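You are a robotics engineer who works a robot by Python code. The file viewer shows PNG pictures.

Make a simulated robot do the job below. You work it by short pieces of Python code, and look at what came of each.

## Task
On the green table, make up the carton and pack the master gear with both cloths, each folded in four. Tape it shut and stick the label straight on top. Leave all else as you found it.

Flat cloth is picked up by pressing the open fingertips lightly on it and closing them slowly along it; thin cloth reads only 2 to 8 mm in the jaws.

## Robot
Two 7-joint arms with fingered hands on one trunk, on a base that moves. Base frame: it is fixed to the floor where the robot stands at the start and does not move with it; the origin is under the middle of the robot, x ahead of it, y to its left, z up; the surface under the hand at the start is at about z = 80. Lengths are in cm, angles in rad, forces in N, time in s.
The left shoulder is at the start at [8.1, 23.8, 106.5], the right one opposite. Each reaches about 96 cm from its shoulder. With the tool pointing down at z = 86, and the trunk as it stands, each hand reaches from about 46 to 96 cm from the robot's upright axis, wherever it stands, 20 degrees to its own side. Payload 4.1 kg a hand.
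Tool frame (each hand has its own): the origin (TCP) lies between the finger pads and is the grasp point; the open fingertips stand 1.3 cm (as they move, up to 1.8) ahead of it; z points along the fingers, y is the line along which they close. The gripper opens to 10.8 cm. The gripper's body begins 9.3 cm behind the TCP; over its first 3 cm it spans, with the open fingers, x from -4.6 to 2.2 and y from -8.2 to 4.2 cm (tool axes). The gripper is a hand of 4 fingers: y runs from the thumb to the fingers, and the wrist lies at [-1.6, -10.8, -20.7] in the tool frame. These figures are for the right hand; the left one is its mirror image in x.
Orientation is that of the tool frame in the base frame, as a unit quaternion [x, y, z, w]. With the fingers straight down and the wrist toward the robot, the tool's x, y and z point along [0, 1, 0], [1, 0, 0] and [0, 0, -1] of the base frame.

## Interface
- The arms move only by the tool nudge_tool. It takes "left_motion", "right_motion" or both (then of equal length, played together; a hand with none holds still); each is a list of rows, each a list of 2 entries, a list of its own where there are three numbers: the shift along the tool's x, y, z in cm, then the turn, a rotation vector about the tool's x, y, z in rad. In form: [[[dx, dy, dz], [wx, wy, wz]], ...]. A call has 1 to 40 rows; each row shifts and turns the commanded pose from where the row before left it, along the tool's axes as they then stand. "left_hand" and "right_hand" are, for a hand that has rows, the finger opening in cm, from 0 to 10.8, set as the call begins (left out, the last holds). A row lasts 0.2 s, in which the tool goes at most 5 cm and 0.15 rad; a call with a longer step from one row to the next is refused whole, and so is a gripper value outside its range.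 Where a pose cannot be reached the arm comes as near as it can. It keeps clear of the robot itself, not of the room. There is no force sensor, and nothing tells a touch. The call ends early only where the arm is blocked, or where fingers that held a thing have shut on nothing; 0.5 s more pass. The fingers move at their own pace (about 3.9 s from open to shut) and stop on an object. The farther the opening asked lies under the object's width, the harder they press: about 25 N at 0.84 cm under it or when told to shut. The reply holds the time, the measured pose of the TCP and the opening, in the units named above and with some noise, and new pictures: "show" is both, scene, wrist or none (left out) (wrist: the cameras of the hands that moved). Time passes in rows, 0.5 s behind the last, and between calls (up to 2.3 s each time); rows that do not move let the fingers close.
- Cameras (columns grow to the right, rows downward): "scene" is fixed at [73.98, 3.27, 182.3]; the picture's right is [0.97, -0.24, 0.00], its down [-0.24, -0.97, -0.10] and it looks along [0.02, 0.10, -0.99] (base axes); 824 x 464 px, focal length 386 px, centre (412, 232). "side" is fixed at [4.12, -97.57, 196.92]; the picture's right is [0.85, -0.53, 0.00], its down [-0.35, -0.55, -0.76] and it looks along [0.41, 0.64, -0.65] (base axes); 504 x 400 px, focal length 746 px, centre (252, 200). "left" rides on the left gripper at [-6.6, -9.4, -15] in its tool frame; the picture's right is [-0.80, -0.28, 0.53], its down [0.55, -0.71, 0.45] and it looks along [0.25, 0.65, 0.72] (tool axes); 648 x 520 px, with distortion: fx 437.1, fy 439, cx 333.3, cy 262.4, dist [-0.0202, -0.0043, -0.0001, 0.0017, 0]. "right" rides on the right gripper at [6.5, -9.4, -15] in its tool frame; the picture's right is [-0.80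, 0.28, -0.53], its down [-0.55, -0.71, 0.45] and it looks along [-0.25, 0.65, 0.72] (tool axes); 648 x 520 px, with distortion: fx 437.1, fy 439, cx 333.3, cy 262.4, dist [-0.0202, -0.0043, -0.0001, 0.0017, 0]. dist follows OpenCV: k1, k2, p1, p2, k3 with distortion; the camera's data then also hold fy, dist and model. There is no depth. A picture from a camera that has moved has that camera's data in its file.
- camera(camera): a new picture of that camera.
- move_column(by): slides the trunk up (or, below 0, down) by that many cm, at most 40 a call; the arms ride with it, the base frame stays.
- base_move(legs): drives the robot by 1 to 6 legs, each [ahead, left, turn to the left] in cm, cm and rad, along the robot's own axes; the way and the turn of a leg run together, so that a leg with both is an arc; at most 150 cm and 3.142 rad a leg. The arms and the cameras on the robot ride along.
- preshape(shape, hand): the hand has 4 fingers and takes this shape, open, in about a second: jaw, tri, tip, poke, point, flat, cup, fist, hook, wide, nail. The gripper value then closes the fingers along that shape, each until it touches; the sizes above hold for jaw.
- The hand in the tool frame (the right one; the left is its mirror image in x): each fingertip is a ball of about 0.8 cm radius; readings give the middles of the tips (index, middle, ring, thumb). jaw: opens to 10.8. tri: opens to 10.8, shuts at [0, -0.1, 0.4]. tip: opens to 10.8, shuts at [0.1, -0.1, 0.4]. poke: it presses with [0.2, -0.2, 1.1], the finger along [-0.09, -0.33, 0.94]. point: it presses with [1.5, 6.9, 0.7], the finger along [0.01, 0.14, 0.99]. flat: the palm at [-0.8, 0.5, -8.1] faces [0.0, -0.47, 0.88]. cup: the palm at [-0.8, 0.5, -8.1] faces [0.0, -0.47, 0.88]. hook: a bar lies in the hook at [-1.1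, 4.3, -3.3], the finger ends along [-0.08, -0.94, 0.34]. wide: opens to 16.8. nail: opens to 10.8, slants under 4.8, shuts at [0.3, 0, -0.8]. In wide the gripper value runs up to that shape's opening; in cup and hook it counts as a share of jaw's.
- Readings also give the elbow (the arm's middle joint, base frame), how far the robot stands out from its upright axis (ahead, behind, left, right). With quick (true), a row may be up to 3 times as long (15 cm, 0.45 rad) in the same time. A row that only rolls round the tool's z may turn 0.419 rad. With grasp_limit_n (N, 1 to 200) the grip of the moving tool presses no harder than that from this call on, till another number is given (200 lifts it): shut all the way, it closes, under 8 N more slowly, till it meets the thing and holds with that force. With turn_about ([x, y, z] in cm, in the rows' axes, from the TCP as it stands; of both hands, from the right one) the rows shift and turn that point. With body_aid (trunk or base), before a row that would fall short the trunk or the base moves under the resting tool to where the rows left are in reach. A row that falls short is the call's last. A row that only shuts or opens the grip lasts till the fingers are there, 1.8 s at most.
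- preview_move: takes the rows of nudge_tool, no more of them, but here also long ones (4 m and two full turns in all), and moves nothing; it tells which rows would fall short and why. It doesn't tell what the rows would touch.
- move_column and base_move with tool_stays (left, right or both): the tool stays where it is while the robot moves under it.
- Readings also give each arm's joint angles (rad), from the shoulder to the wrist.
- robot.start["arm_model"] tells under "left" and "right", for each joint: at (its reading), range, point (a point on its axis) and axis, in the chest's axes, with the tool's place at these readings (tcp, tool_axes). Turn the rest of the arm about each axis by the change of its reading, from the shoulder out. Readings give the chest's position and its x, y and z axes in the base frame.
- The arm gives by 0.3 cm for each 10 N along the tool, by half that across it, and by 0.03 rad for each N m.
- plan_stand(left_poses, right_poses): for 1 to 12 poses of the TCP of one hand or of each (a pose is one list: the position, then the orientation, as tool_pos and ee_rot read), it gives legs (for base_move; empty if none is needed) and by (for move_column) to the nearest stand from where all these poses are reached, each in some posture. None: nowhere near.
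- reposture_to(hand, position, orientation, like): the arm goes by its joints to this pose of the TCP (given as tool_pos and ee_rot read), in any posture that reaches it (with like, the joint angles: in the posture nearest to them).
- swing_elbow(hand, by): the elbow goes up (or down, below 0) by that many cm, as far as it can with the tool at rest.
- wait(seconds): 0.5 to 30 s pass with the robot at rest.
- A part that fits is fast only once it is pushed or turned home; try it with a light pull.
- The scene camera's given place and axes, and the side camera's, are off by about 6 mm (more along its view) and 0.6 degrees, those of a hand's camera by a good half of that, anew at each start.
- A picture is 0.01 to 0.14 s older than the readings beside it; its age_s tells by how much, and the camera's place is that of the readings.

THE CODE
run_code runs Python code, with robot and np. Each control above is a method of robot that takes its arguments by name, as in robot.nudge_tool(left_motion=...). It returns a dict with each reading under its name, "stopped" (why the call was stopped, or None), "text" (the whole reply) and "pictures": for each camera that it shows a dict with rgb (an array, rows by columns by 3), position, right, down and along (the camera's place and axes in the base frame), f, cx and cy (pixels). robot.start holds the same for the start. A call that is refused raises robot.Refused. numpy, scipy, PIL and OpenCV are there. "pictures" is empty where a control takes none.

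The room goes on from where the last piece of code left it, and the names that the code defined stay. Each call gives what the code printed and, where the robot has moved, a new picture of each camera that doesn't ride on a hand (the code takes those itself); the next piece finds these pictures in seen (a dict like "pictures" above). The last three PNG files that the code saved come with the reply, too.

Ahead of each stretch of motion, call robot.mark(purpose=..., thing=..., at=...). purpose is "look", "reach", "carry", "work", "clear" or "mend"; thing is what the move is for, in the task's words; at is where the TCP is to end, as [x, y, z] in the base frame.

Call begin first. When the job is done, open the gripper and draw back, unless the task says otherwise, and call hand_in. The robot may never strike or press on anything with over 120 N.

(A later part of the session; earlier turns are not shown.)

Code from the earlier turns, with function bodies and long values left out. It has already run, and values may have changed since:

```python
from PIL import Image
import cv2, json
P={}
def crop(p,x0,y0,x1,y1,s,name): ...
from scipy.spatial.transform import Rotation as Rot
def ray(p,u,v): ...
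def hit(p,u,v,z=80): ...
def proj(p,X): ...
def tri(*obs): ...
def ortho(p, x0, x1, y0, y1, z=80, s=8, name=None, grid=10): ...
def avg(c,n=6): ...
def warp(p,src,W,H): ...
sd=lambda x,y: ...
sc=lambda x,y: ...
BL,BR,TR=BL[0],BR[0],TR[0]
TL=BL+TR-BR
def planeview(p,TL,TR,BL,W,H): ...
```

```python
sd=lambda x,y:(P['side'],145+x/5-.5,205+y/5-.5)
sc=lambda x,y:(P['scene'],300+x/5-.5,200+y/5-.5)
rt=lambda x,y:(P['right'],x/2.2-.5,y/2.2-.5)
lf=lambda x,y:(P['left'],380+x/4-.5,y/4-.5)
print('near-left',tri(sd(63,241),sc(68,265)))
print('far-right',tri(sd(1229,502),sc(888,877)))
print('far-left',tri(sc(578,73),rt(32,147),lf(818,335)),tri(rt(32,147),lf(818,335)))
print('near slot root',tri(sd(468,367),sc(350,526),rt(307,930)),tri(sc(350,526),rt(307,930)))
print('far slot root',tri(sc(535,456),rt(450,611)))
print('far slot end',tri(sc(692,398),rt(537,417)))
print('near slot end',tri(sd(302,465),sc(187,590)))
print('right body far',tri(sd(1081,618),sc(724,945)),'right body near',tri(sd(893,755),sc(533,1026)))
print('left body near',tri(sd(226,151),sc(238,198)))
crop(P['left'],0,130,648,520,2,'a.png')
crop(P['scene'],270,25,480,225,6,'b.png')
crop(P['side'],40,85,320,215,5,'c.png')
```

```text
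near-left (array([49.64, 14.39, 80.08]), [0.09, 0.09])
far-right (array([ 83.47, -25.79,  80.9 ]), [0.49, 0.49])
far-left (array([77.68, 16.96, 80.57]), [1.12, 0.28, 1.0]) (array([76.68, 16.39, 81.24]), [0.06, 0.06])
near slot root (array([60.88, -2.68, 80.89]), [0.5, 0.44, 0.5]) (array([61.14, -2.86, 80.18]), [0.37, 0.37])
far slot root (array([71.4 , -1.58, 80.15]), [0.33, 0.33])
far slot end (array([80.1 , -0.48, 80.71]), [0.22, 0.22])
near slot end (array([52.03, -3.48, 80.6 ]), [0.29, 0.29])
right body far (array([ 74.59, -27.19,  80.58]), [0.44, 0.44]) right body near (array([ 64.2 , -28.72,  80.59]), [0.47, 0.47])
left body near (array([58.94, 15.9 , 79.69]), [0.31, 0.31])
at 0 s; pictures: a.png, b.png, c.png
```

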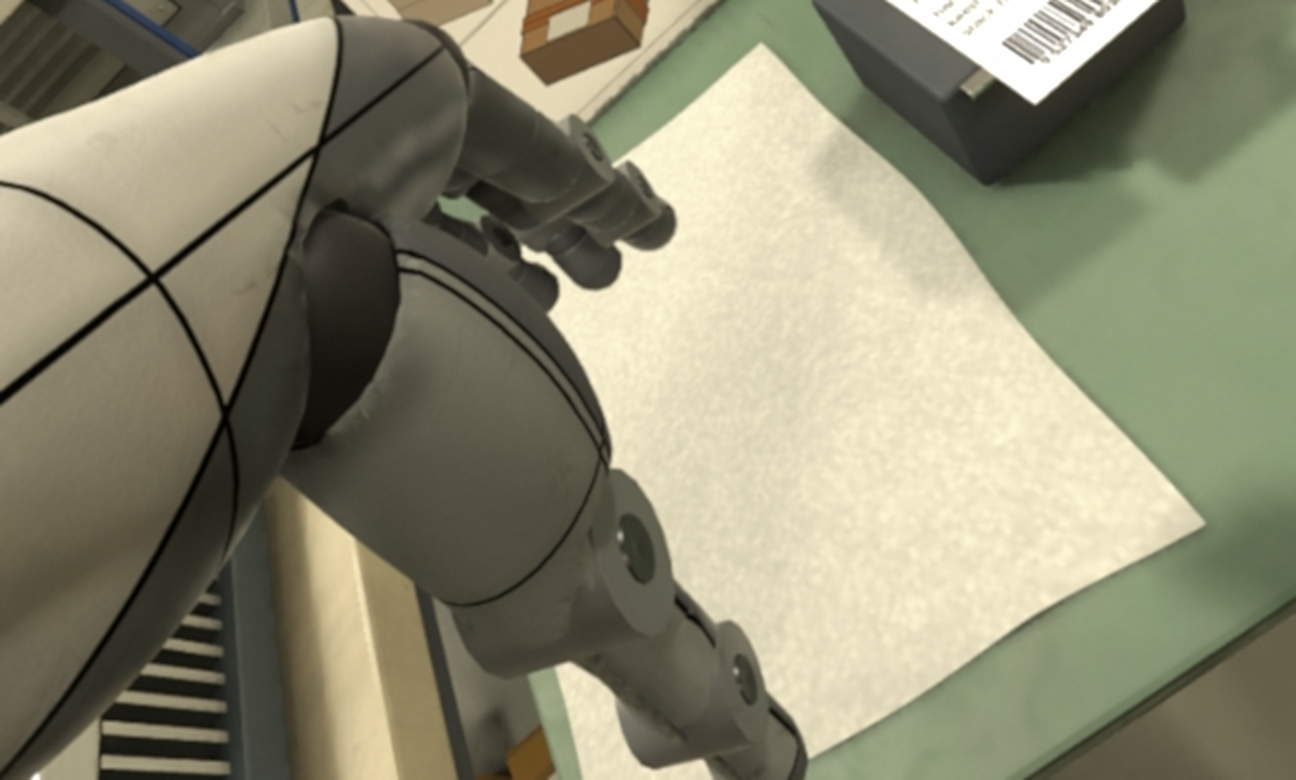

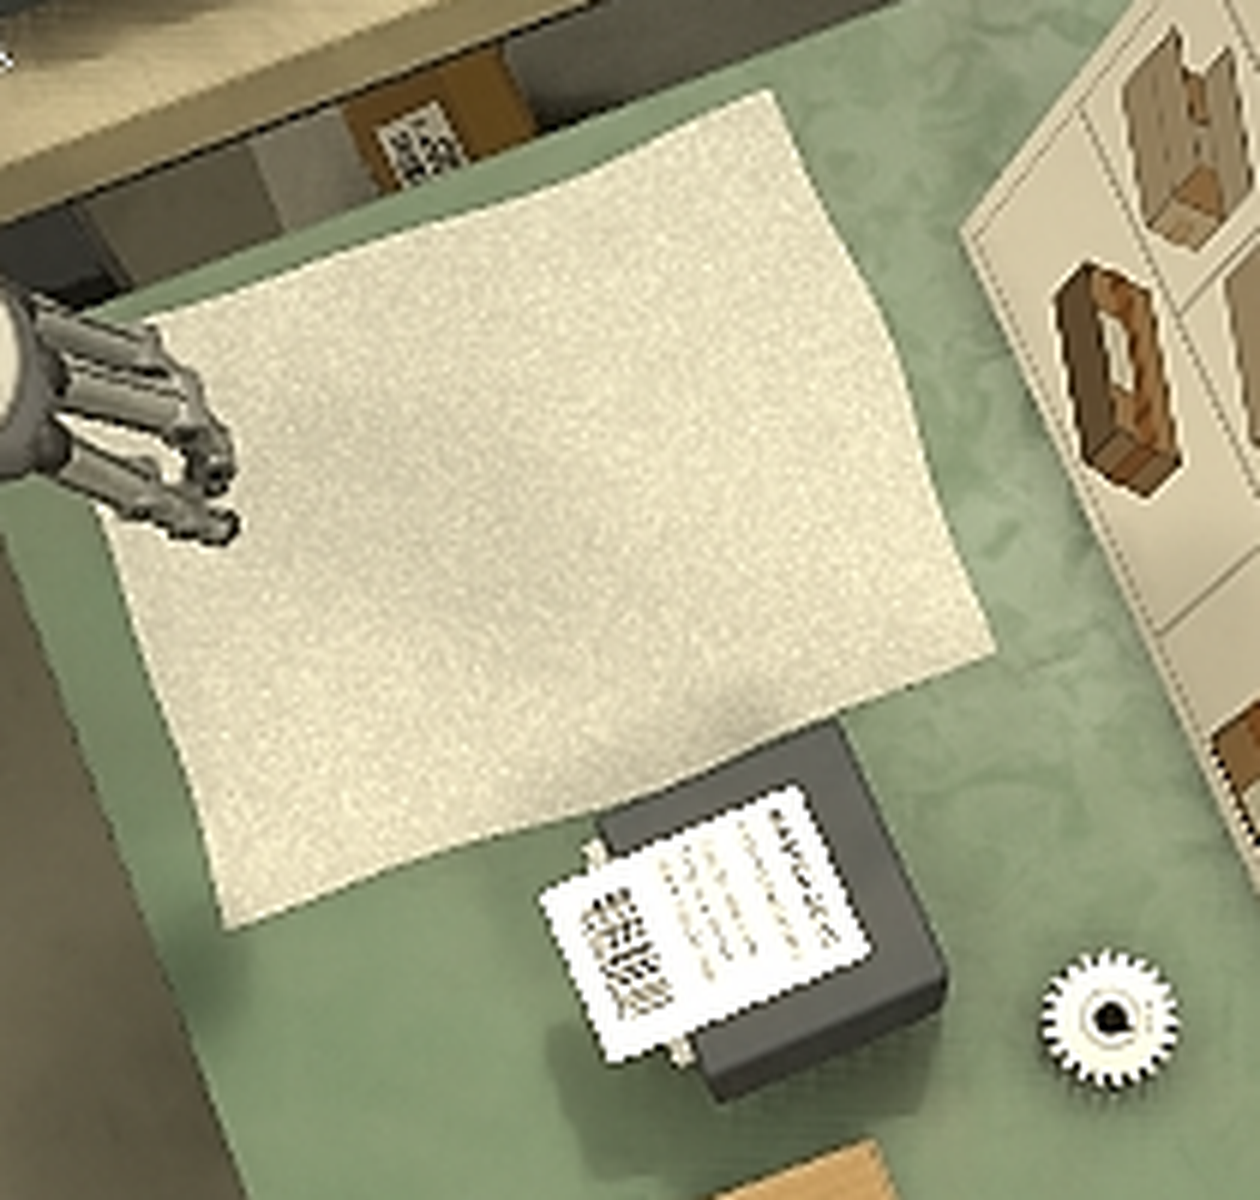

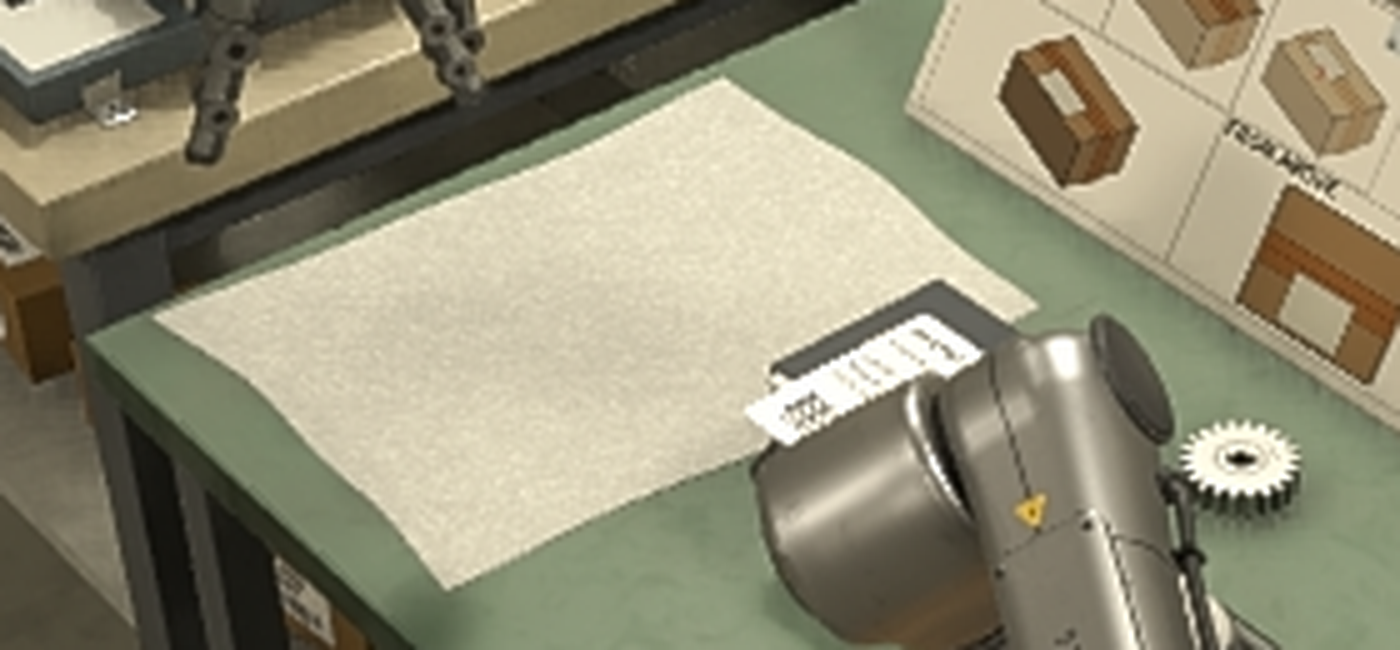

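```python
from scipy.optimize import least_squares
S0=robot.start
def pose(r,h): return np.array(r[h+'_tool_pos'],float),Rot.from_quat(r[h+'_ee_rot']).as_matrix()
def tips(r,h):
    p,R=pose(r,h); return p+np.array(r[h+'_fingertips'])@R.T
CAL={c:np.zeros(6) for c in ['scene','side','left','right']}
for c in P: P[c]['name']=c
def corr(p,cal=None):
    d=(cal or CAL)[p['name']]
    M=np.stack([p['right'],p['down'],p['along']],1)
    M2=M@Rot.from_rotvec(d[3:]).as_matrix()
    q=dict(p); q['position']=p['position']+M@d[:3]; q['right'],q['down'],q['along']=M2.T
    return q
P0=dict(P)
sd2=lambda x,y:(P0['side'],40+x/5-.5,85+y/5-.5)
sc2=lambda x,y:(P0['scene'],270+x/6-.5,25+y/6-.5)
lf2=lambda x,y:(P0['left'],x/2-.5,130+y/2-.5)
sd0=lambda x,y:(P0['side'],210+x/6-.5,y/6-.5)
sc0=lambda x,y:(P0['scene'],420+x/5-.5,y/5-.5)
# name:(obs list, on table?)
PT={'cNL':([sd(63,241),sc(68,265)],0),'cFR':([sd(1229,502),sc(888,877)],0),'cFL':([sc(578,73),rt(32,147),lf(818,335)],0),
'nsr':([sd(468,367),sc(350,526),rt(307,930)],0),'fsr':([sc(535,456),rt(450,611)],0),'fse':([sc(692,398),rt(537,417)],0),'nse':([sd(302,465),sc(187,590)],0),
'rbf':([sd(1081,618),sc(724,945)],0),'rbn':([sd(893,755),sc(533,1026)],0),
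'wNR':([lf2(1206,524),sc2(226,932),sd2(451,590)],1),'wFR':([lf2(762,42),sc2(997,654),sd2(1040,305)],1),'wFL':([sc2(769,88),sd2(722,76)],1),
'kBL':([sd0(68,640),sc0(48,318)],1),'kBR':([sd0(722,1068),sc0(372,1020),lf(457,17)],1),'kTR':([sd0(1032,393),sc0(858,765)],0),
'lFL':([lf(220,494),sc2(797,784),sd2(928,314)],0),'lFR':([lf(470,268),sc2(874,952)],0),'lNR':([lf(866,457),sc2(612,1065),sd2(790,444)],0),'lNL':([lf(552,731),sc2(537,895),sd2(744,411)],0),
'gear':([sc2(1110,1018),sd2(1241,458),lf(478,190)],0)}
tl,tr_=tips(S0,'left'),tips(S0,'right')
KN=[(tl[0],lf2(648,222),1.5),(tl[1],lf2(592,258),1.5),(tl[2],lf2(531,288),2),(tr_[0],rt(752,538),1.5),(tr_[1],rt(818,574),1.5),
(tl[3],sd2(204,148),.7),(tl[0],sd2(467,88),.7),(tr_[3],sd(466,277),.7),(tl[0],sc2(222,527),.8),(tr_[0],sc(546,570),.8)]
for X,(p,u,v),s in KN: print(p['name'],(proj(p,X)-[u,v]).round(1))
def BA(verbose=True):
    names=list(PT); cams=list(CAL)
    x0=np.concatenate([CAL[c] for c in cams]+[[79.6]]+[tri(*PT[n][0])[0] for n in names])
    def res(x):
        cal={c:x[6*i:6*i+6] for i,c in enumerate(cams)}; zt=x[24]; r=[]
        for c in cams:
            s=(.45,.008) if c in('scene','side') else (.25,.005)
            r+=list(cal[c][:3]/np.array([s[0],s[0],s[0]*1.7]))+list(cal[c][3:]/s[1])
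        for i,n in enumerate(names):
            X=x[25+3*i:28+3*i]
            for p,u,v in PT[n][0]: r+=list((proj(corr(p,cal),X)-[u,v])/(.5 if p['name'] in('scene','side') else 1.))
            if PT[n][1]: r.append((X[2]-zt-.15)/.15)
        for X,(p,u,v),s in KN: r+=list((proj(corr(p,cal),X)-[u,v])/s)
        return np.array(r)
    o=least_squares(res,x0,loss='soft_l1')
    for i,c in enumerate(cams): CAL[c]=o.x[6*i:6*i+6]
    cov=np.linalg.inv(o.jac.T@o.jac)
    if verbose:
        print('cost',o.cost,len(o.fun),'table z',o.x[24],np.sqrt(cov[24,24]))
        for c in cams: print(c,CAL[c].round(4))
    return {n:o.x[25+3*i:28+3*i] for i,n in enumerate(names)}
W3=BA()
for n in W3: print(n,W3[n].round(2))
```

```text
left [-3.   6.2]
left [-3.7  5.6]
left [-3.8  7.7]
right [ 4.1 -0.1]
right [ 2.6 -0.2]
side [4.3 1.7]
side [3.6 2.6]
side [ 4.4 -0.5]
scene [-0.8  7.6]
scene [-2.6  3.9]
cost 47.29977771566158 147 table z 80.01595913019078 0.26178339300686354
scene [-0.6417  0.2591  1.5631 -0.0087  0.002  -0.0019]
side [ 0.4668 -0.4679  0.5277 -0.0043  0.0016 -0.0023]
left [-0.0499  0.1982  0.0702 -0.0036 -0.0057 -0.0124]
right [ 0.0955 -0.0395 -0.0913 -0.002   0.0033  0.0033]
cNL [49.76 13.11 80.77]
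cFR [ 83.12 -26.38  81.45]
cFL [77.43 16.68 80.73]
nsr [60.9  -3.24 81.18]
fsr [70.83 -2.   81.3 ]
fse [79.3  -0.91 81.77]
nse [52.11 -4.38 81.23]
rbf [ 74.38 -27.75  81.13]
rbn [ 64.12 -29.24  81.13]
wNR [52.11 32.46 80.13]
wFR [88.12 36.79 80.14]
wFL [84.39 65.03 80.14]
kBL [91.28 56.28 80.24]
kBR [98.51 14.69 80.18]
kTR [113.19  17.09 106.36]
lFL [77.81 30.8  87.47]
lFR [79.17 23.29 87.46]
lNR [65.91 22.45 89.83]
lNL [66.42 28.83 87.44]
gear [88.79 19.22 81.65]
at 0 s; pictures: none, as the robot has not moved
```

```python
KN=KN[:8]
PT['lNR']=(PT['lNR'][0][:2],0)
W3=BA()
for n in W3: print(n,W3[n].round(2))
AM=S0['arm_model']
def fk(h,q,full=False):
    m=AM[h]; R=np.eye(3); t=np.zeros(3); pts=[];axs=[]
    for i in range(7):
        a=np.array(m['axis'][i]);a=a/np.linalg.norm(a); p=np.array(m['point'][i])
        pts.append(R@p+t);axs.append(R@a)
        Ri=Rot.from_rotvec(a*(q[i]-m['at'][i])).as_matrix()
        t=R@(p-Ri@p)+t; R=R@Ri
    T=Rot.from_matrix(np.array(m['tool_axes']).T).as_matrix()
    return (R@np.array(m['tcp'])+t,R@T,np.array(pts),np.array(axs))
def chest(r): return np.array(r['chest position']),Rot.from_matrix(np.array(r['chest axes']).T).as_matrix()
c,C=chest(S0)
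for h in['left','right']:
    p,R,pts,_=fk(h,S0[h+'_joint angles']); print(c+C@p,S0[h+'_tool_pos'],((pts-p)@R).round(1))
im=P0['scene']['rgb'].copy()
big=cv2.resize(im,None,fx=3,fy=3,interpolation=cv2.INTER_CUBIC)
for X in list(tl)+list(tr_)+[P0['left']['position'],P0['right']['position']]:
    u,v=proj(corr(P0['scene']),X); cv2.circle(big,(int(u*3+1.5),int(v*3+1.5)),4,(255,0,0),-1)
Image.fromarray(big[100:1200,400:1400]).save('a.png')
```

```text
cost 16.45589902822688 141 table z 79.84439519952213 0.2724337921397729
scene [-1.1850e-01  1.7900e-01  1.6173e+00 -8.7000e-03 -8.0000e-04 -1.3000e-03]
side [ 0.2924 -0.5469  0.1262 -0.0048  0.0033 -0.0031]
left [-0.0087  0.2259  0.219  -0.0024 -0.0084 -0.0114]
right [ 0.0966 -0.0464  0.0632 -0.0015  0.003   0.0051]
cNL [49.9  13.19 80.55]
cFR [ 83.39 -26.4   81.23]
cFL [77.66 16.74 80.55]
nsr [61.06 -3.24 80.98]
fsr [71.07 -2.01 81.  ]
fse [79.56 -0.92 81.53]
nse [52.27 -4.34 80.99]
rbf [ 74.62 -27.77  80.9 ]
rbn [ 64.32 -29.27  80.89]
wNR [52.27 32.56 79.94]
wFR [88.39 36.88 79.98]
wFL [84.65 65.16 79.97]
kBL [91.55 56.37 80.08]
kBR [98.79 14.72 80.01]
kTR [113.41  17.05 106.4 ]
lFL [78.05 30.87 87.31]
lFR [79.45 23.32 87.25]
lNR [68.   21.38 87.25]
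lNL [66.62 28.91 87.26]
gear [89.05 19.27 81.49]
[ 52.8395388   41.33216669 102.16512545] [53.22, 41.44, 101.84] [[-24.7 -45.9  -4.1]
 [-17.4 -44.8  -4.3]
 [ -6.2 -42.3  -3.3]
 [ 19.4 -34.   -2.5]
 [ 13.7 -26.3  -7.9]
 [  1.6 -10.8 -20.7]
 [  1.6  -7.5 -16.3]]
[63.75705613 -7.58398241 93.02797748] [64.09, -7.47, 92.73] [[ -9.  -56.7 -13.4]
 [-15.7 -54.6 -15.1]
 [-21.8 -44.8 -15.6]
 [-33.3 -20.4 -17.3]
 [-24.8 -13.8 -19.7]
 [ -1.6 -10.8 -20.7]
 [ -1.6  -7.5 -16.3]]
at 0 s; pictures: a.png
```

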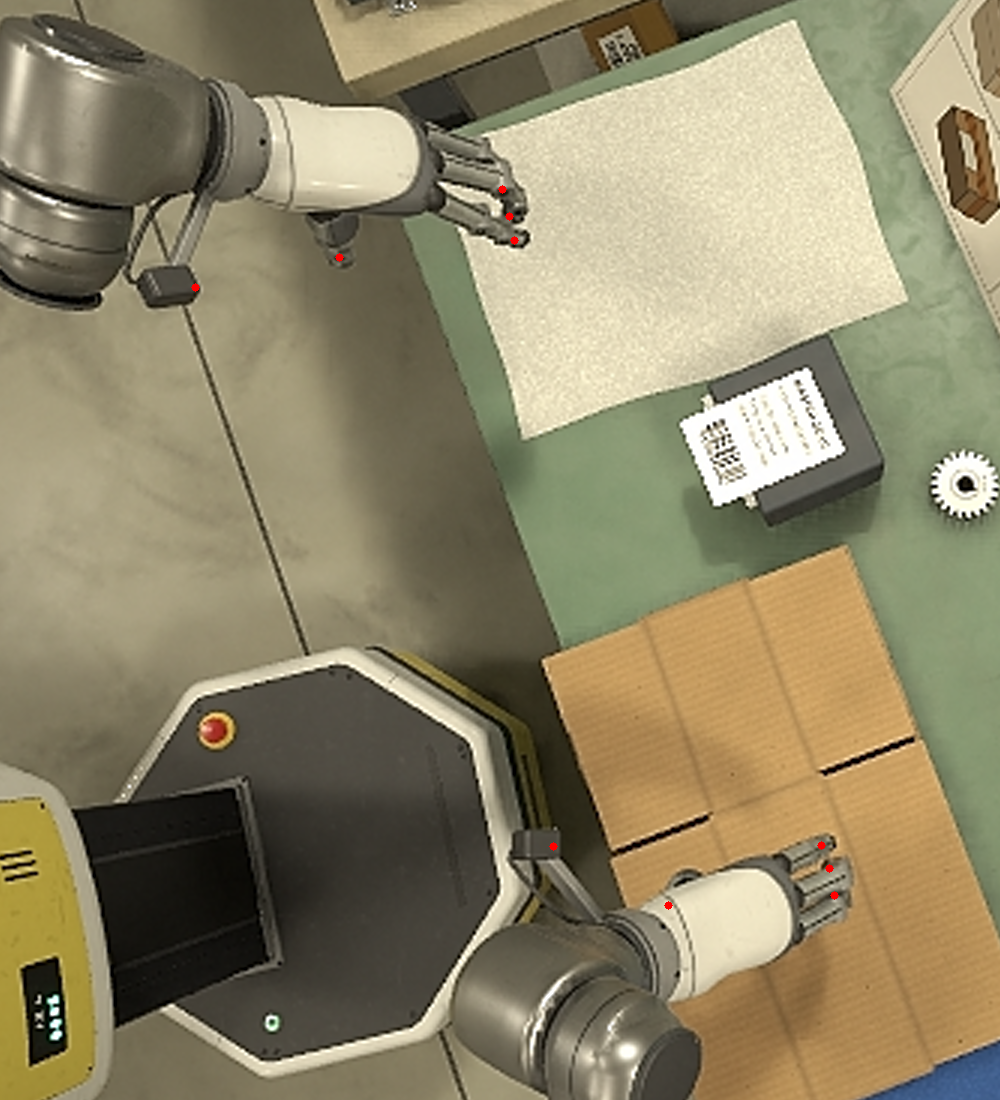

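```python
TH=np.radians(7.55); RT=Rot.from_euler('z',TH).as_matrix(); ZT=79.85
def B(X): return np.asarray(X,float)@RT.T     # table -> base
def T(X): return np.asarray(X,float)@RT       # base -> table
def tcam(p):
    q=corr(p); q=dict(q)
    for k in('position','right','down','along'): q[k]=T(q[k])
    return q
for n in W3: print(n,T(W3[n]).round(2))
ps=avg('scene',12); ps['name']='scene'; SC0=tcam(ps)
ortho(SC0,90,135,-68,-35,85.5,24,'a.png',5)
ortho(SC0,45,135,-70,65,ZT,9,'b.png',10)
crop(P0['right'],470,90,570,180,8,'c.png')
```

```text
cNL [51.2   6.52 80.55]
cFR [ 79.19 -37.13  81.23]
cFL [79.19  6.39 80.55]
nsr [ 60.1  -11.23  80.98]
fsr [ 70.19 -11.33  81.  ]
fse [ 78.75 -11.36  81.53]
nse [ 51.25 -11.17  80.99]
rbf [ 70.33 -37.33  80.9 ]
rbn [ 59.92 -37.47  80.89]
wNR [56.1  25.41 79.94]
wFR [92.47 24.95 79.98]
wFL [92.48 53.47 79.97]
kBL [98.16 43.86 80.08]
kBR [99.86  1.62 80.01]
kTR [114.67   2.   106.4 ]
lFL [81.43 20.35 87.31]
lFR [81.82 12.68 87.25]
lNR [70.22 12.26 87.25]
lNL [69.84 19.9  87.26]
gear [90.81  7.4  81.49]
at 0 s; pictures: a.png, b.png, c.png
```

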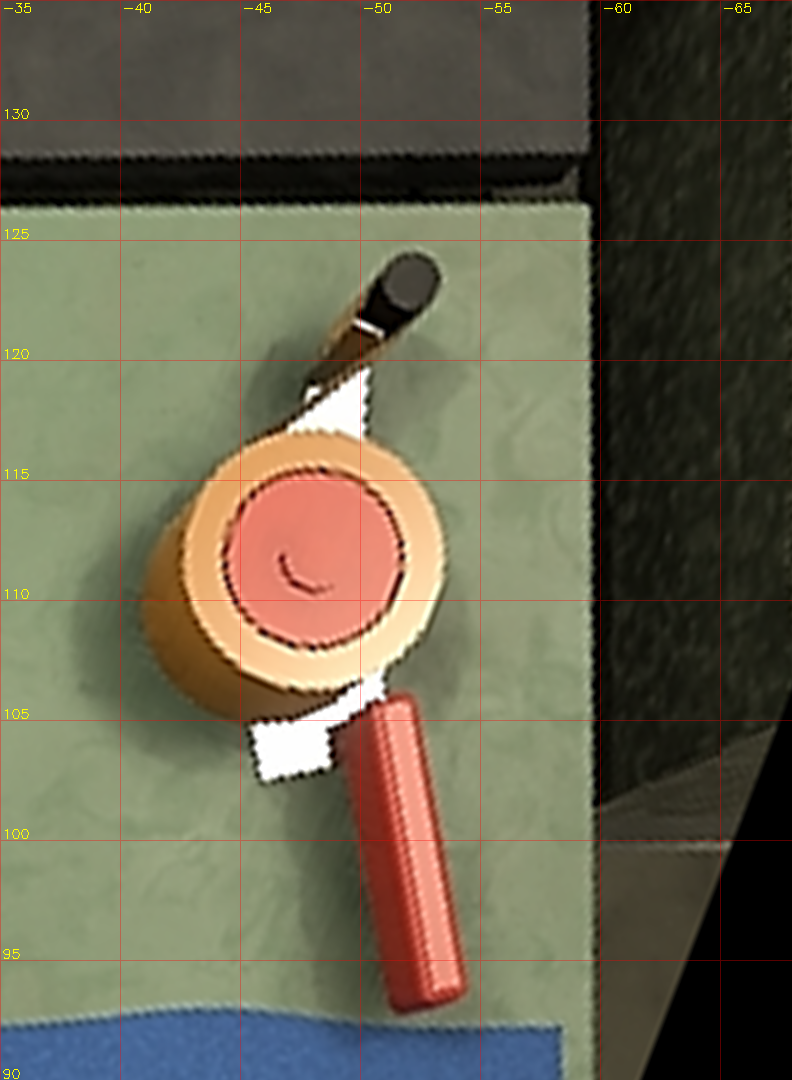

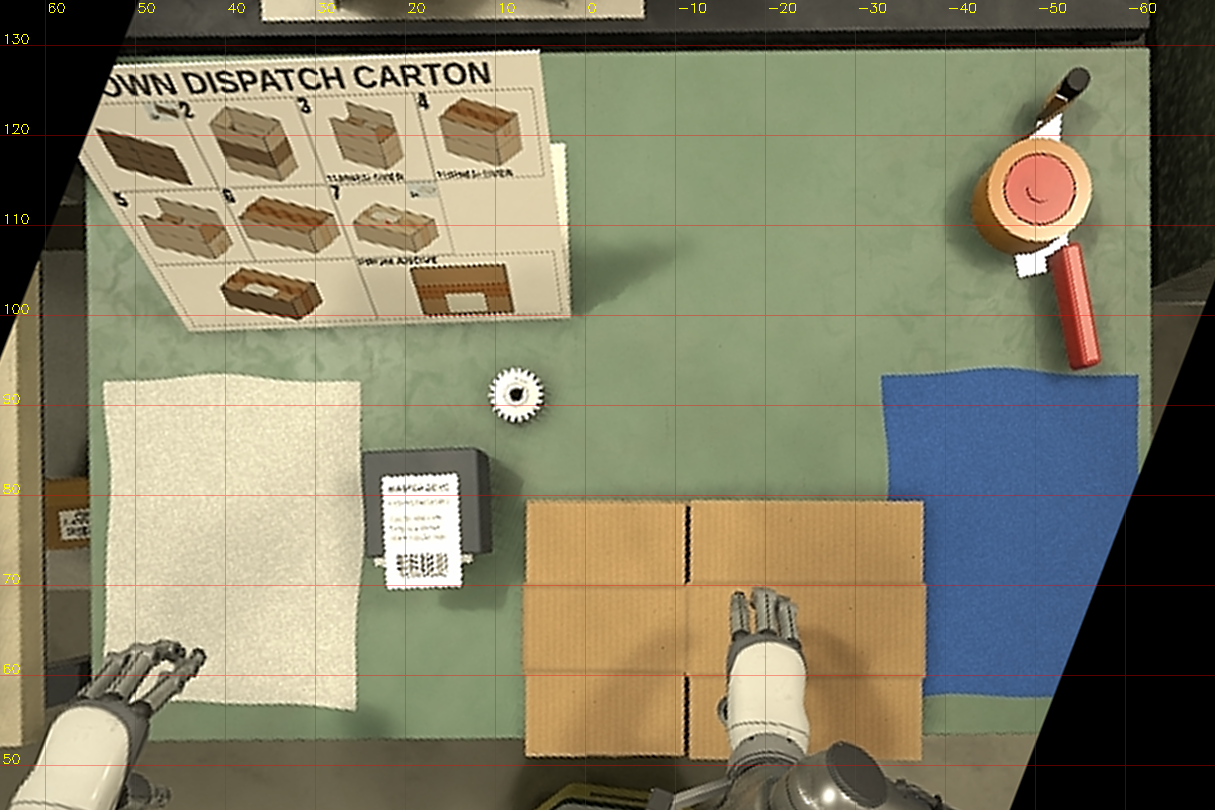

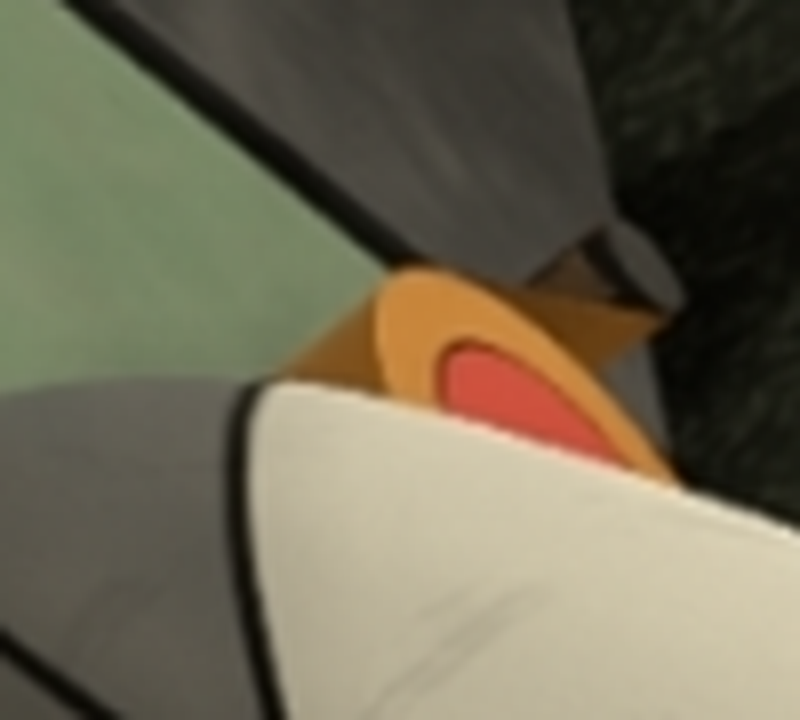

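```python
from scipy.spatial.transform import Slerp
U,V,Z=np.eye(3); HS=('left','right')
LAST=dict(S0)
def nrm(a): a=np.asarray(a,float); return a/np.linalg.norm(a)
def ori(z,y):
    z=nrm(z); y=nrm(np.asarray(y,float)-z*(z@np.asarray(y,float))); return np.stack([np.cross(y,z),y,z],1)
def rot(ax,deg): return Rot.from_rotvec(nrm(ax)*np.radians(deg)).as_matrix()
def mpose(h,r=None):
    p,R=pose(r or LAST,h); return T(p),RT.T@R
def mtips(h,r=None): return T(tips(r or LAST,h))
CMD={h:mpose(h) for h in HS}
def at(pt,R,off): return np.asarray(pt,float)-R@np.asarray(off,float),R
def ang(Ra,Rb): return Rot.from_matrix(Ra.T@Rb).magnitude()
def dense(wps,n=24,rnd=.35):
    # poses through waypoints, corners rounded
    ps=np.array([w[0] for w in wps],float); sl=Slerp(np.arange(len(wps)),Rot.from_matrix([w[1] for w in wps]))
    t=np.linspace(0,len(wps)-1,(len(wps)-1)*n+1)
    p=np.stack([np.interp(t,np.arange(len(wps)),ps[:,k]) for k in range(3)],1); q=sl(t).as_quat()
    for i in range(1,len(q)):
        if q[i]@q[i-1]<0:q[i]=-q[i]
    k=int(n*rnd)
    if k and len(wps)>2:
        def sm(a):
            e=np.vstack([2*a[0]-a[k:0:-1],a,2*a[-1]-a[-2:-k-2:-1]]); w=np.hanning(2*k+3)[1:-1]; w/=w.sum()
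            return np.stack([np.convolve(e[:,j],w,'valid') for j in range(a.shape[1])],1)
        p=sm(p);q=sm(q)
    return p,Rot.from_quat(q)
def plan(L=None,R=None,v=4.,w=.13,rnd=.35,vend=None,start=None,nmin=1):
    st=start or CMD; D={}
    for h,wp in(('left',L),('right',R)):
        if wp is not None: D[h]=dense([st[h]]+list(wp),rnd=rnd)
    cost=np.max([np.maximum(np.linalg.norm(np.diff(p,axis=0),axis=1)/v,(r[:-1].inv()*r[1:]).magnitude()/w) for p,r in D.values()],0)+1e-7
    s=np.r_[0,np.cumsum(cost)]; S=s[-1]
    # speed profile: ease in and out
    g=np.linspace(0,S,400); e=vend or .35
    sp=np.minimum(1,np.minimum(np.sqrt(.15+.7*g),np.sqrt(e*e*.5+.5*(S-g))))
    tt=np.r_[0,np.cumsum(np.diff(g)/((sp[1:]+sp[:-1])/2))]
    N=max(nmin,int(np.ceil(tt[-1]))); si=np.interp(np.linspace(0,tt[-1],N+1)[1:],tt,g); idx=np.interp(si,s,np.arange(len(s)))
    out={}
    for h,(p,r) in D.items():
        rr=Slerp(np.arange(len(p)),r)(np.clip(idx,0,len(p)-1)).as_matrix()
        out[h]=[(np.array([np.interp(i,np.arange(len(p)),p[:,k]) for k in range(3)]),R_) for i,R_ in zip(idx,rr)]
    return out
def rows(st,seq):
    p,R=st;o=[]
    for p2,R2 in seq:
        o.append([(R.T@(p2-p)).round(4).tolist(),Rot.from_matrix(R.T@R2).as_rotvec().round(5).tolist()]);p,R=p2,R2
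    return o
def upd(r):
    global LAST
    LAST={**LAST,**{k:v for k,v in r.items() if k not in('pictures',)}}
def status(hs=HS):
    for h in hs:
        p,R=mpose(h); e=Rot.from_matrix(R@CMD[h][1].T).as_rotvec()
        print(h,'pos',p.round(2),'err',(p-CMD[h][0]).round(2),e.round(3),'open',LAST[h+'_opening'],'q',np.round(LAST[h+'_joint angles'],2),'elb',T(LAST[h+'_elbow']).round(0))
        print('    tips',LAST[h+'_fingertips'])
def run(pl,lh=None,rh=None,quiet=False,**kw):
    N=len(next(iter(pl.values()))); nch=int(np.ceil(N/40)); k=int(np.ceil(N/nch))
    for i in range(0,N,k):
        a={h+'_motion':rows(CMD[h],pl[h][i:i+k]) for h in pl}
        if i==0:
            if lh is not None:a['left_hand']=float(lh)
            if rh is not None:a['right_hand']=float(rh)
        r=robot.nudge_tool(**a,**kw); upd(r)
        for h in pl: CMD[h]=pl[h][i:i+k][-1]
        if r['stopped']:
            print('STOPPED',r['stopped']); print(r['text'][:600]); status(list(pl))
            for h in pl: CMD[h]=mpose(h)
            raise RuntimeError('stopped')
    if not quiet: print('t',r['time_s'],'rows',N); status(list(pl))
    return r
def prev(pl,start=None):
    st=start or CMD; N=len(next(iter(pl.values()))); idx=np.unique(np.linspace(0,N-1,min(N,40)).round().astype(int))
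    r=robot.preview_move(**{h+'_motion':rows(st[h],[pl[h][i] for i in idx]) for h in pl}); return r['text']
def mark(purpose,thing,p): robot.mark(purpose=purpose,thing=thing,at=B(p).round(1).tolist())
def cam(c,n=1):
    p=avg(c,n); p['name']=c; p['raw']=dict(p); q=tcam(p); return q
def sync(hs=HS):
    for h in hs: CMD[h]=mpose(h)
# offline IK
def stand(r=None):
    c,C=chest(r or LAST); return T(c),RT.T@C
def ik(h,p,R,q0,st=None,it=60,bias=.05):
    c,C=st or stand(); pc=C.T@(p-c); Rc=C.T@R; q=np.array(q0,float); rg=np.array(AM[h]['range']); mid=rg.mean(1); hw=(rg[:,1]-rg[:,0])/2
    for i in range(it):
        pp,RR,pts,ax=fk(h,q); e=np.r_[(pc-pp)/30,Rot.from_matrix(Rc@RR.T).as_rotvec()]
        if np.linalg.norm(e)<2e-3 and i>2: break
        J=np.vstack([np.cross(ax,pp-pts).T/30,ax.T]); Ji=J.T@np.linalg.inv(J@J.T+1e-3*np.eye(6))
        x=(q-mid)/hw; dq=Ji@e-(np.eye(7)-Ji@J)@(bias*x**5*4)
        q=np.clip(q+dq*min(1,.3/np.abs(dq).max()),rg[:,0]+.02,rg[:,1]-.02)
    return q,np.linalg.norm(e),c+C@pts[3]
def track(h,seq,q0=None,st=None,every=0):
    q=np.array(LAST[h+'_joint angles'] if q0 is None else q0); rg=np.array(AM[h]['range']); worst=0;mm=9;mj=-1
    for i,(p,R) in enumerate(seq):
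        q,e,el=ik(h,p,R,q,st); worst=max(worst,e); m=np.minimum(q-rg[:,0],rg[:,1]-q)
        if m.min()<mm: mm=m.min();mj=(int(m.argmin())+1,i)
        if every and (i%every==0 or i==len(seq)-1): print('  ',i,q.round(2),round(e,3),el.round(0))
    return q,round(worst,3),round(mm,2),mj
RL0=ori(-Z,-V); RR0=ori(-Z,V)
FL=np.array([.93,6.13,.4]);FR=np.array([-.9,6.2,.4])
pl=plan([at([64.5,12,92],RL0,FL),at([64.5,8.6,81],RL0,FL)],[at([65,-36,90],RR0,FR),at([65,-39.3,81.5],RR0,FR)])
print(len(pl['left']));print(prev(pl))
for dz in(0,10,20):
    c,C=stand();st=(c+[0,0,dz],C)
    print(dz,[track(h,pl[h],st=st) for h in HS])
```

```text
18
right hand would fall short: row 6, 7, 8, 9, 10, 11, 12, 13, 14, 15 (row 6: joint 7 at its end (1 is at the shoulder); short by 0.5 cm and 0.035 rad; another posture of the arm reaches the last pose; with body_aid the robot looks for a place from which the rows are in reach)
left fingertips at the last pose, as now bent (base frame): [[60.9, 16.7, 81.1], [62.8, 17.0, 81.1], [64.6, 17.1, 81.5], [60.9, 29.0, 81.3]]
right fingertips at the last pose, as now bent (base frame): [[67.8, -30.9, 81.6], [69.6, -30.5, 81.6], [71.4, -30.3, 82.0], [71.0, -42.7, 81.7]]
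0 [(array([ 0.86199558,  1.04884703, -0.68305121,  1.84612044,  1.72549673,
       -1.25702481, -0.61328389]), np.float64(0.0), np.float64(0.26), (4, 0)), (array([ 1.44335264,  0.63999006, -2.54563   ,  0.45467154,  1.33182456,
        1.98713   , -2.98197   ]), np.float64(2.451), np.float64(0.02), (4, 13))]
10 [(array([ 0.72986459,  0.95171389, -0.71816282,  1.76815295,  1.59820502,
       -1.18150465, -0.71941692]), np.float64(0.0), np.float64(0.2), (4, 0)), (array([ 1.10182322,  0.53104165, -2.54563   ,  0.08787298,  1.55948077,
        1.98713   , -2.88132351]), np.float64(2.632), np.float64(0.02), (4, 13))]
20 [(array([ 0.64481056,  0.84075063, -0.7696863 ,  1.61116408,  1.51868633,
       -1.09652731, -0.86495815]), np.float64(0.001), np.float64(0.22), (4, 0)), (array([ 1.01683517,  0.51575147, -2.52700448,  0.14627614,  1.49184594,
        1.98713   , -2.85257151]), np.float64(2.777), np.float64(0.02), (4, 12))]
at 0 s; pictures: scene, side
```

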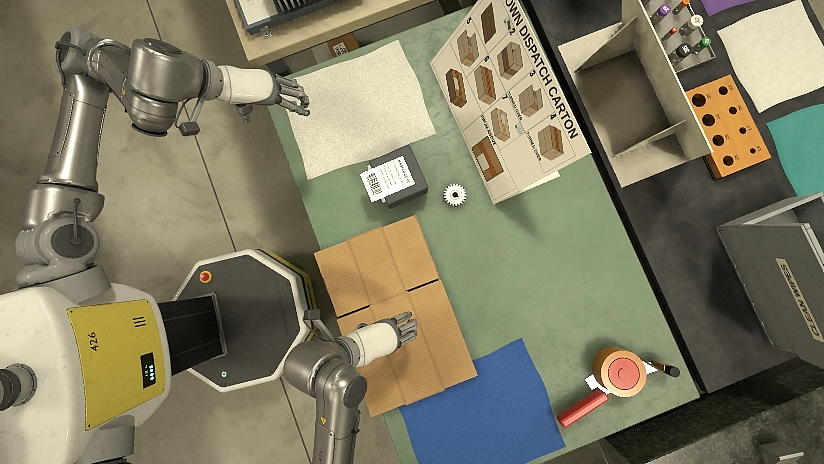

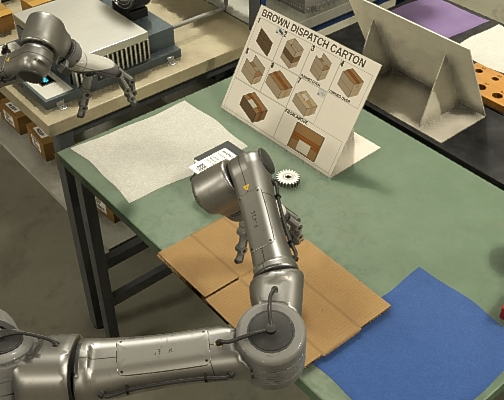

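```python
def quat(R): return Rot.from_matrix(RT@R).as_quat().tolist()
hR=at([65,-40.5,89],RR0,FR); hL=at([64.3,9.5,89],RL0,FL)
c,C=stand();st=(c+[0,0,12],C)
qR,e,el=ik('right',*hR,[.73,.95,-.7,1.77,1.6,-1.2,-.7],st); print(qR.round(2),e,el)
mark('reach','carton',hR[0])
upd(robot.move_column(by=12))
r=robot.reposture_to(hand='right',position=B(hR[0]).tolist(),orientation=quat(hR[1]),like=qR.tolist()); upd(r); print(r['text'][:200])
sync(); CMD['right']=hR
mark('reach','carton',hL[0])
run(plan([at([63,14,97],rot(Z,15)@RL0,FL),hL],None))
status()
I1={c:cam(c,3) for c in HS}
Image.fromarray(np.hstack([I1['left']['rgb'],I1['right']['rgb']])).save('a.png')
```

```text
[ 1.03  0.89 -0.69  1.    1.84 -1.64 -1.45] 0.0007726359652482657 [ 31.87743395 -51.44768398 110.97874134]
time_s: 8.3
left_tool_pos: [53.21, 41.36, 113.87]
left_ee_rot: [0.707, 0.707, -0.002, -0.001]
left_opening: 10.76
left_shape: jaw
left_fingertips: [[-0.87, 6.08, 0.46], [0.93, 6.13, 0.33], [2.79, 6.1,
t 12.1 rows 13
left pos [63.3  15.66 89.49] err [-0.07  0.03  0.09] [-0.002 -0.004  0.002] open 10.76 q [ 0.67  0.89 -0.44  1.85  1.56 -1.42 -0.64] elb [ 37.  46. 102.]
    tips [[-0.87, 6.08, 0.46], [0.93, 6.13, 0.33], [2.79, 6.1, 0.01], [0.69, -6.08, 0.14]]
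left pos [63.3  15.66 89.49] err [-0.07  0.03  0.09] [-0.002 -0.004  0.002] open 10.76 q [ 0.67  0.89 -0.44  1.85  1.56 -1.42 -0.64] elb [ 37.  46. 102.]
    tips [[-0.87, 6.08, 0.46], [0.93, 6.13, 0.33], [2.79, 6.1, 0.01], [0.69, -6.08, 0.14]]
right pos [ 64.1  -46.73  89.4 ] err [-0.   -0.03  0.  ] [-0.002  0.     0.004] open 10.79 q [ 1.02  0.9  -0.66  1.04  1.83 -1.64 -1.43] elb [ 31. -52. 111.]
    tips [[0.9, 6.09, 0.43], [-0.89, 6.24, 0.35], [-2.83, 6.17, 0.03], [-0.7, -6.05, 0.13]]
at 12 s; pictures: scene, side, a.png
```

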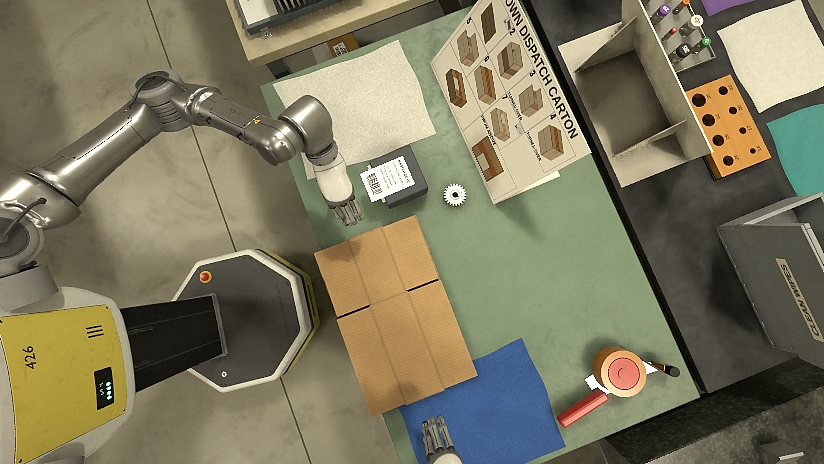

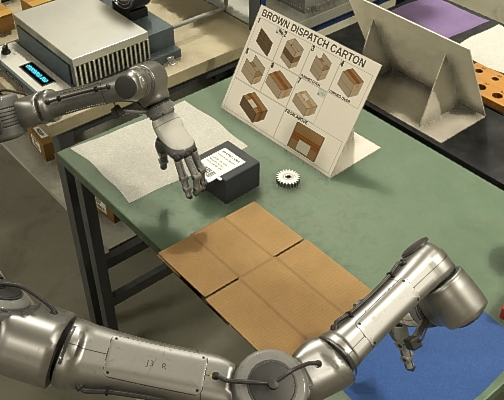

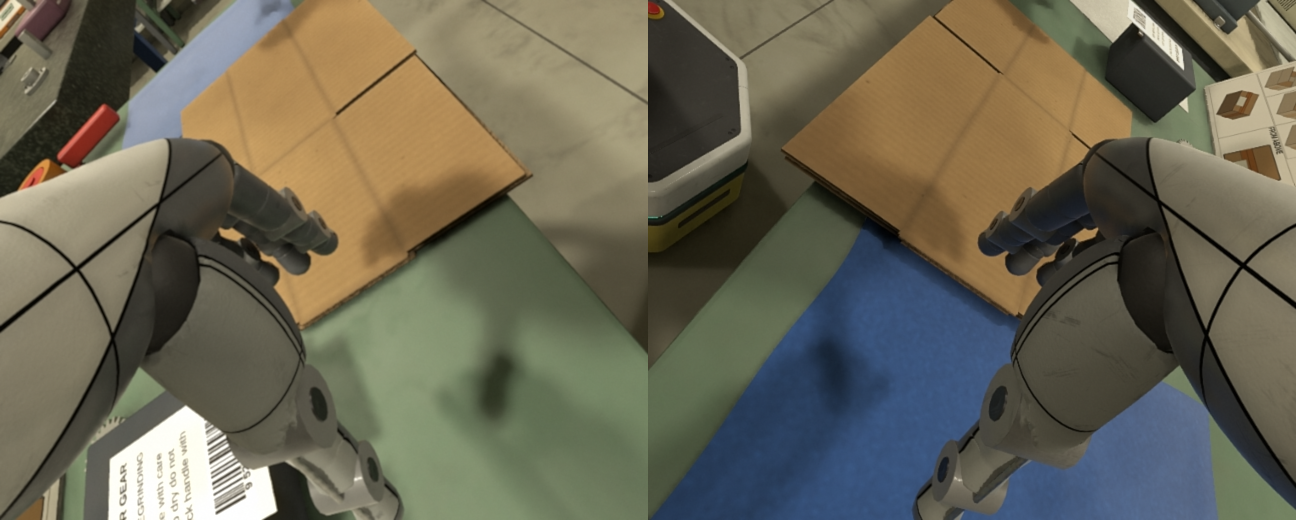

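```python
crop(I1['left'],280,30,560,340,4,'a.png')
crop(I1['right'],120,0,560,330,3,'b.png')
```

```text
at 12 s; pictures: a.png, b.png
```

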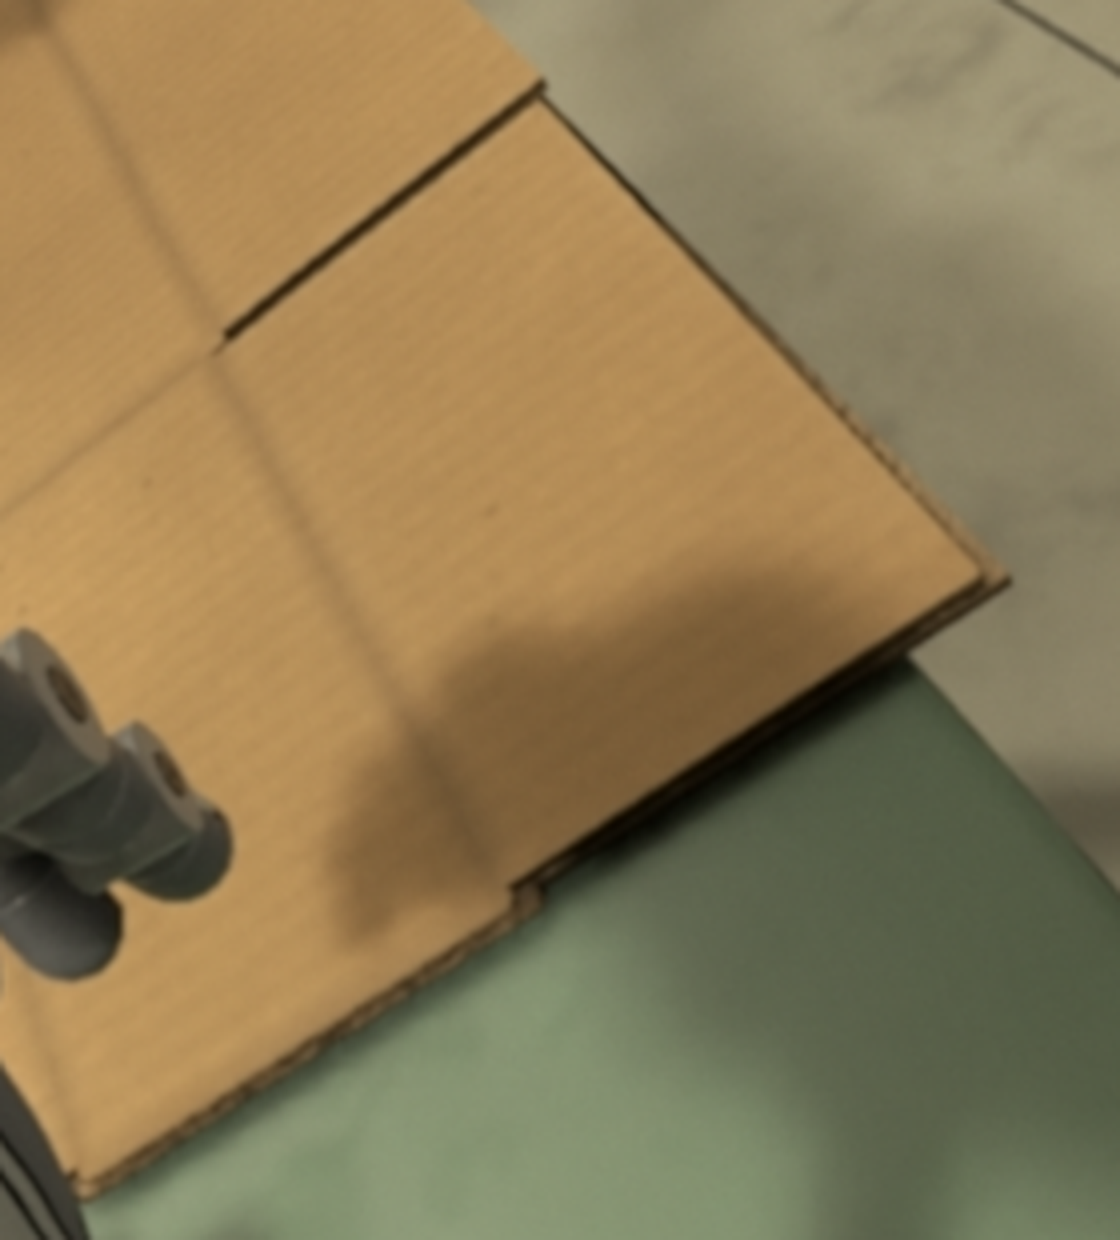

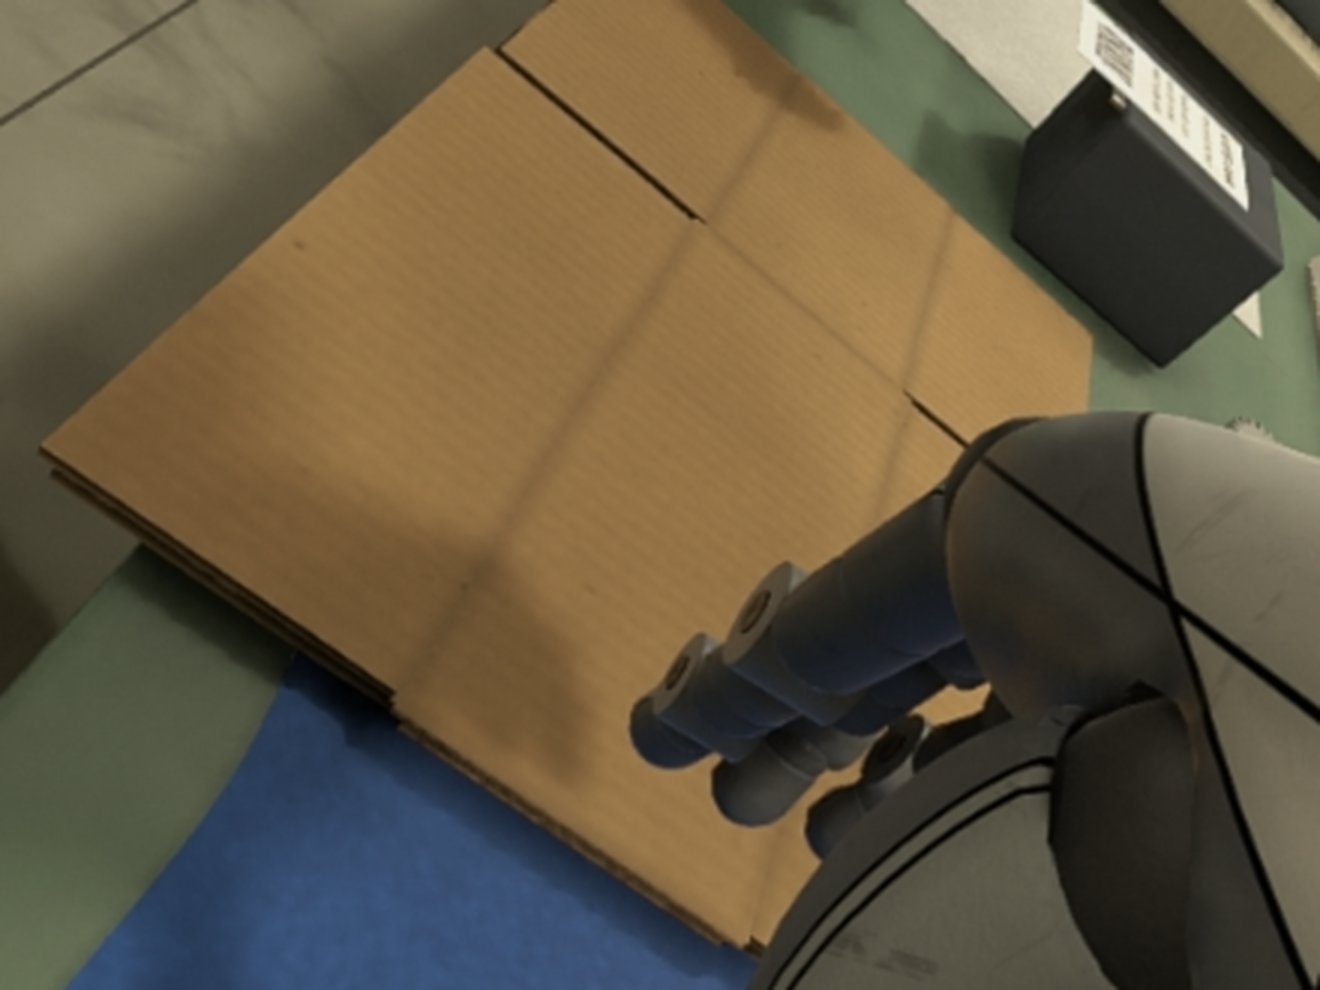

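```python
l1=lambda x,y:(I1['left']['raw'],280+x/4-.5,30+y/4-.5)
r1=lambda x,y:(I1['right']['raw'],120+x/3-.5,y/3-.5)
PT['cNL'][0].append(l1(981,571))
PT['nsr']=([sd(468,367),sc(350,526),rt(307,930),l1(226,338),r1(698,217)],0)
PT['fsr'][0].append(r1(911,397))
PT['cFL'][0].append(r1(1092,336))
PT['nseR']=([l1(544,78),r1(487,46)],0)
PT['rbn'][0].append(r1(394,708)); PT['rbf'][0].append(r1(747,947))
PT['cNR']=([r1(41,447),sc(356,1087)],0)
PT['lbn']=([sd(226,151),sc(238,198),l1(517,906)],0)
PT['lbf']=([sc(413,131),l1(80,1184)],0)
PT['dot1']=([l1(491,510),sd(272,273)],0)
PT['dot2']=([l1(148,483),rt(257,781)],0)
PT['lFR'][0].append(r1(1247,208)); PT['lFL'][0].append(r1(1245,147)); PT['wFR'][0].append(r1(1261,336))
W3=BA()
for n in W3: print(n,T(W3[n]).round(2))
for h in HS: I1[h]={**tcam(I1[h]['raw']),'raw':I1[h]['raw']}
print('bottom left',hit(I1['left'],280+535/4-.5,30+912/4-.5,ZT), 'bottom right',hit(I1['right'],120+402/3-.5,730/3-.5,80.3))
```

```text
cost 24.29701236517161 187 table z 80.00299020027228 0.2024930569214939
scene [-2.4220e-01  2.0140e-01  1.7089e+00 -1.0100e-02 -2.4000e-03  1.5000e-03]
side [ 1.574e-01 -5.716e-01  7.149e-01 -5.100e-03  3.200e-03 -4.000e-04]
left [ 0.0033  0.2276 -0.1107 -0.0023 -0.0075 -0.0079]
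right [ 0.0677 -0.1155 -0.1403 -0.0072  0.0048  0.0006]
cNL [51.16  6.48 80.72]
cFR [ 78.75 -37.06  81.48]
cFL [78.86  6.28 80.63]
nsr [ 59.8  -11.23  81.3 ]
fsr [ 69.85 -11.33  81.33]
fse [ 78.38 -11.38  81.74]
nse [ 51.   -11.16  81.28]
rbf [ 69.9  -37.25  81.14]
rbn [ 59.54 -37.35  81.25]
wNR [55.86 25.37 80.11]
wFR [92.21 24.8  80.12]
wFL [92.24 53.2  80.13]
kBL [97.87 43.6  80.24]
kBR [99.45  1.5  80.18]
kTR [114.32   1.88 106.35]
lFL [81.21 20.22 87.44]
lFR [81.45 12.6  87.47]
lNR [69.94 12.18 87.41]
lNL [69.6  19.81 87.41]
gear [90.46  7.28 81.65]
nseR [ 50.75 -11.46  81.32]
cNR [ 50.41 -36.88  81.34]
lbn [60.23  6.77 80.4 ]
lbf [69.9   6.62 80.31]
dot1 [56.91 -1.2  80.96]
dot2 [62.88 -8.58 81.19]
bottom left [60.07978523  6.69070149 79.85      ] bottom right [ 60.0354942  -36.96829175  80.3       ]
at 12 s; pictures: none, as the robot has not moved
```

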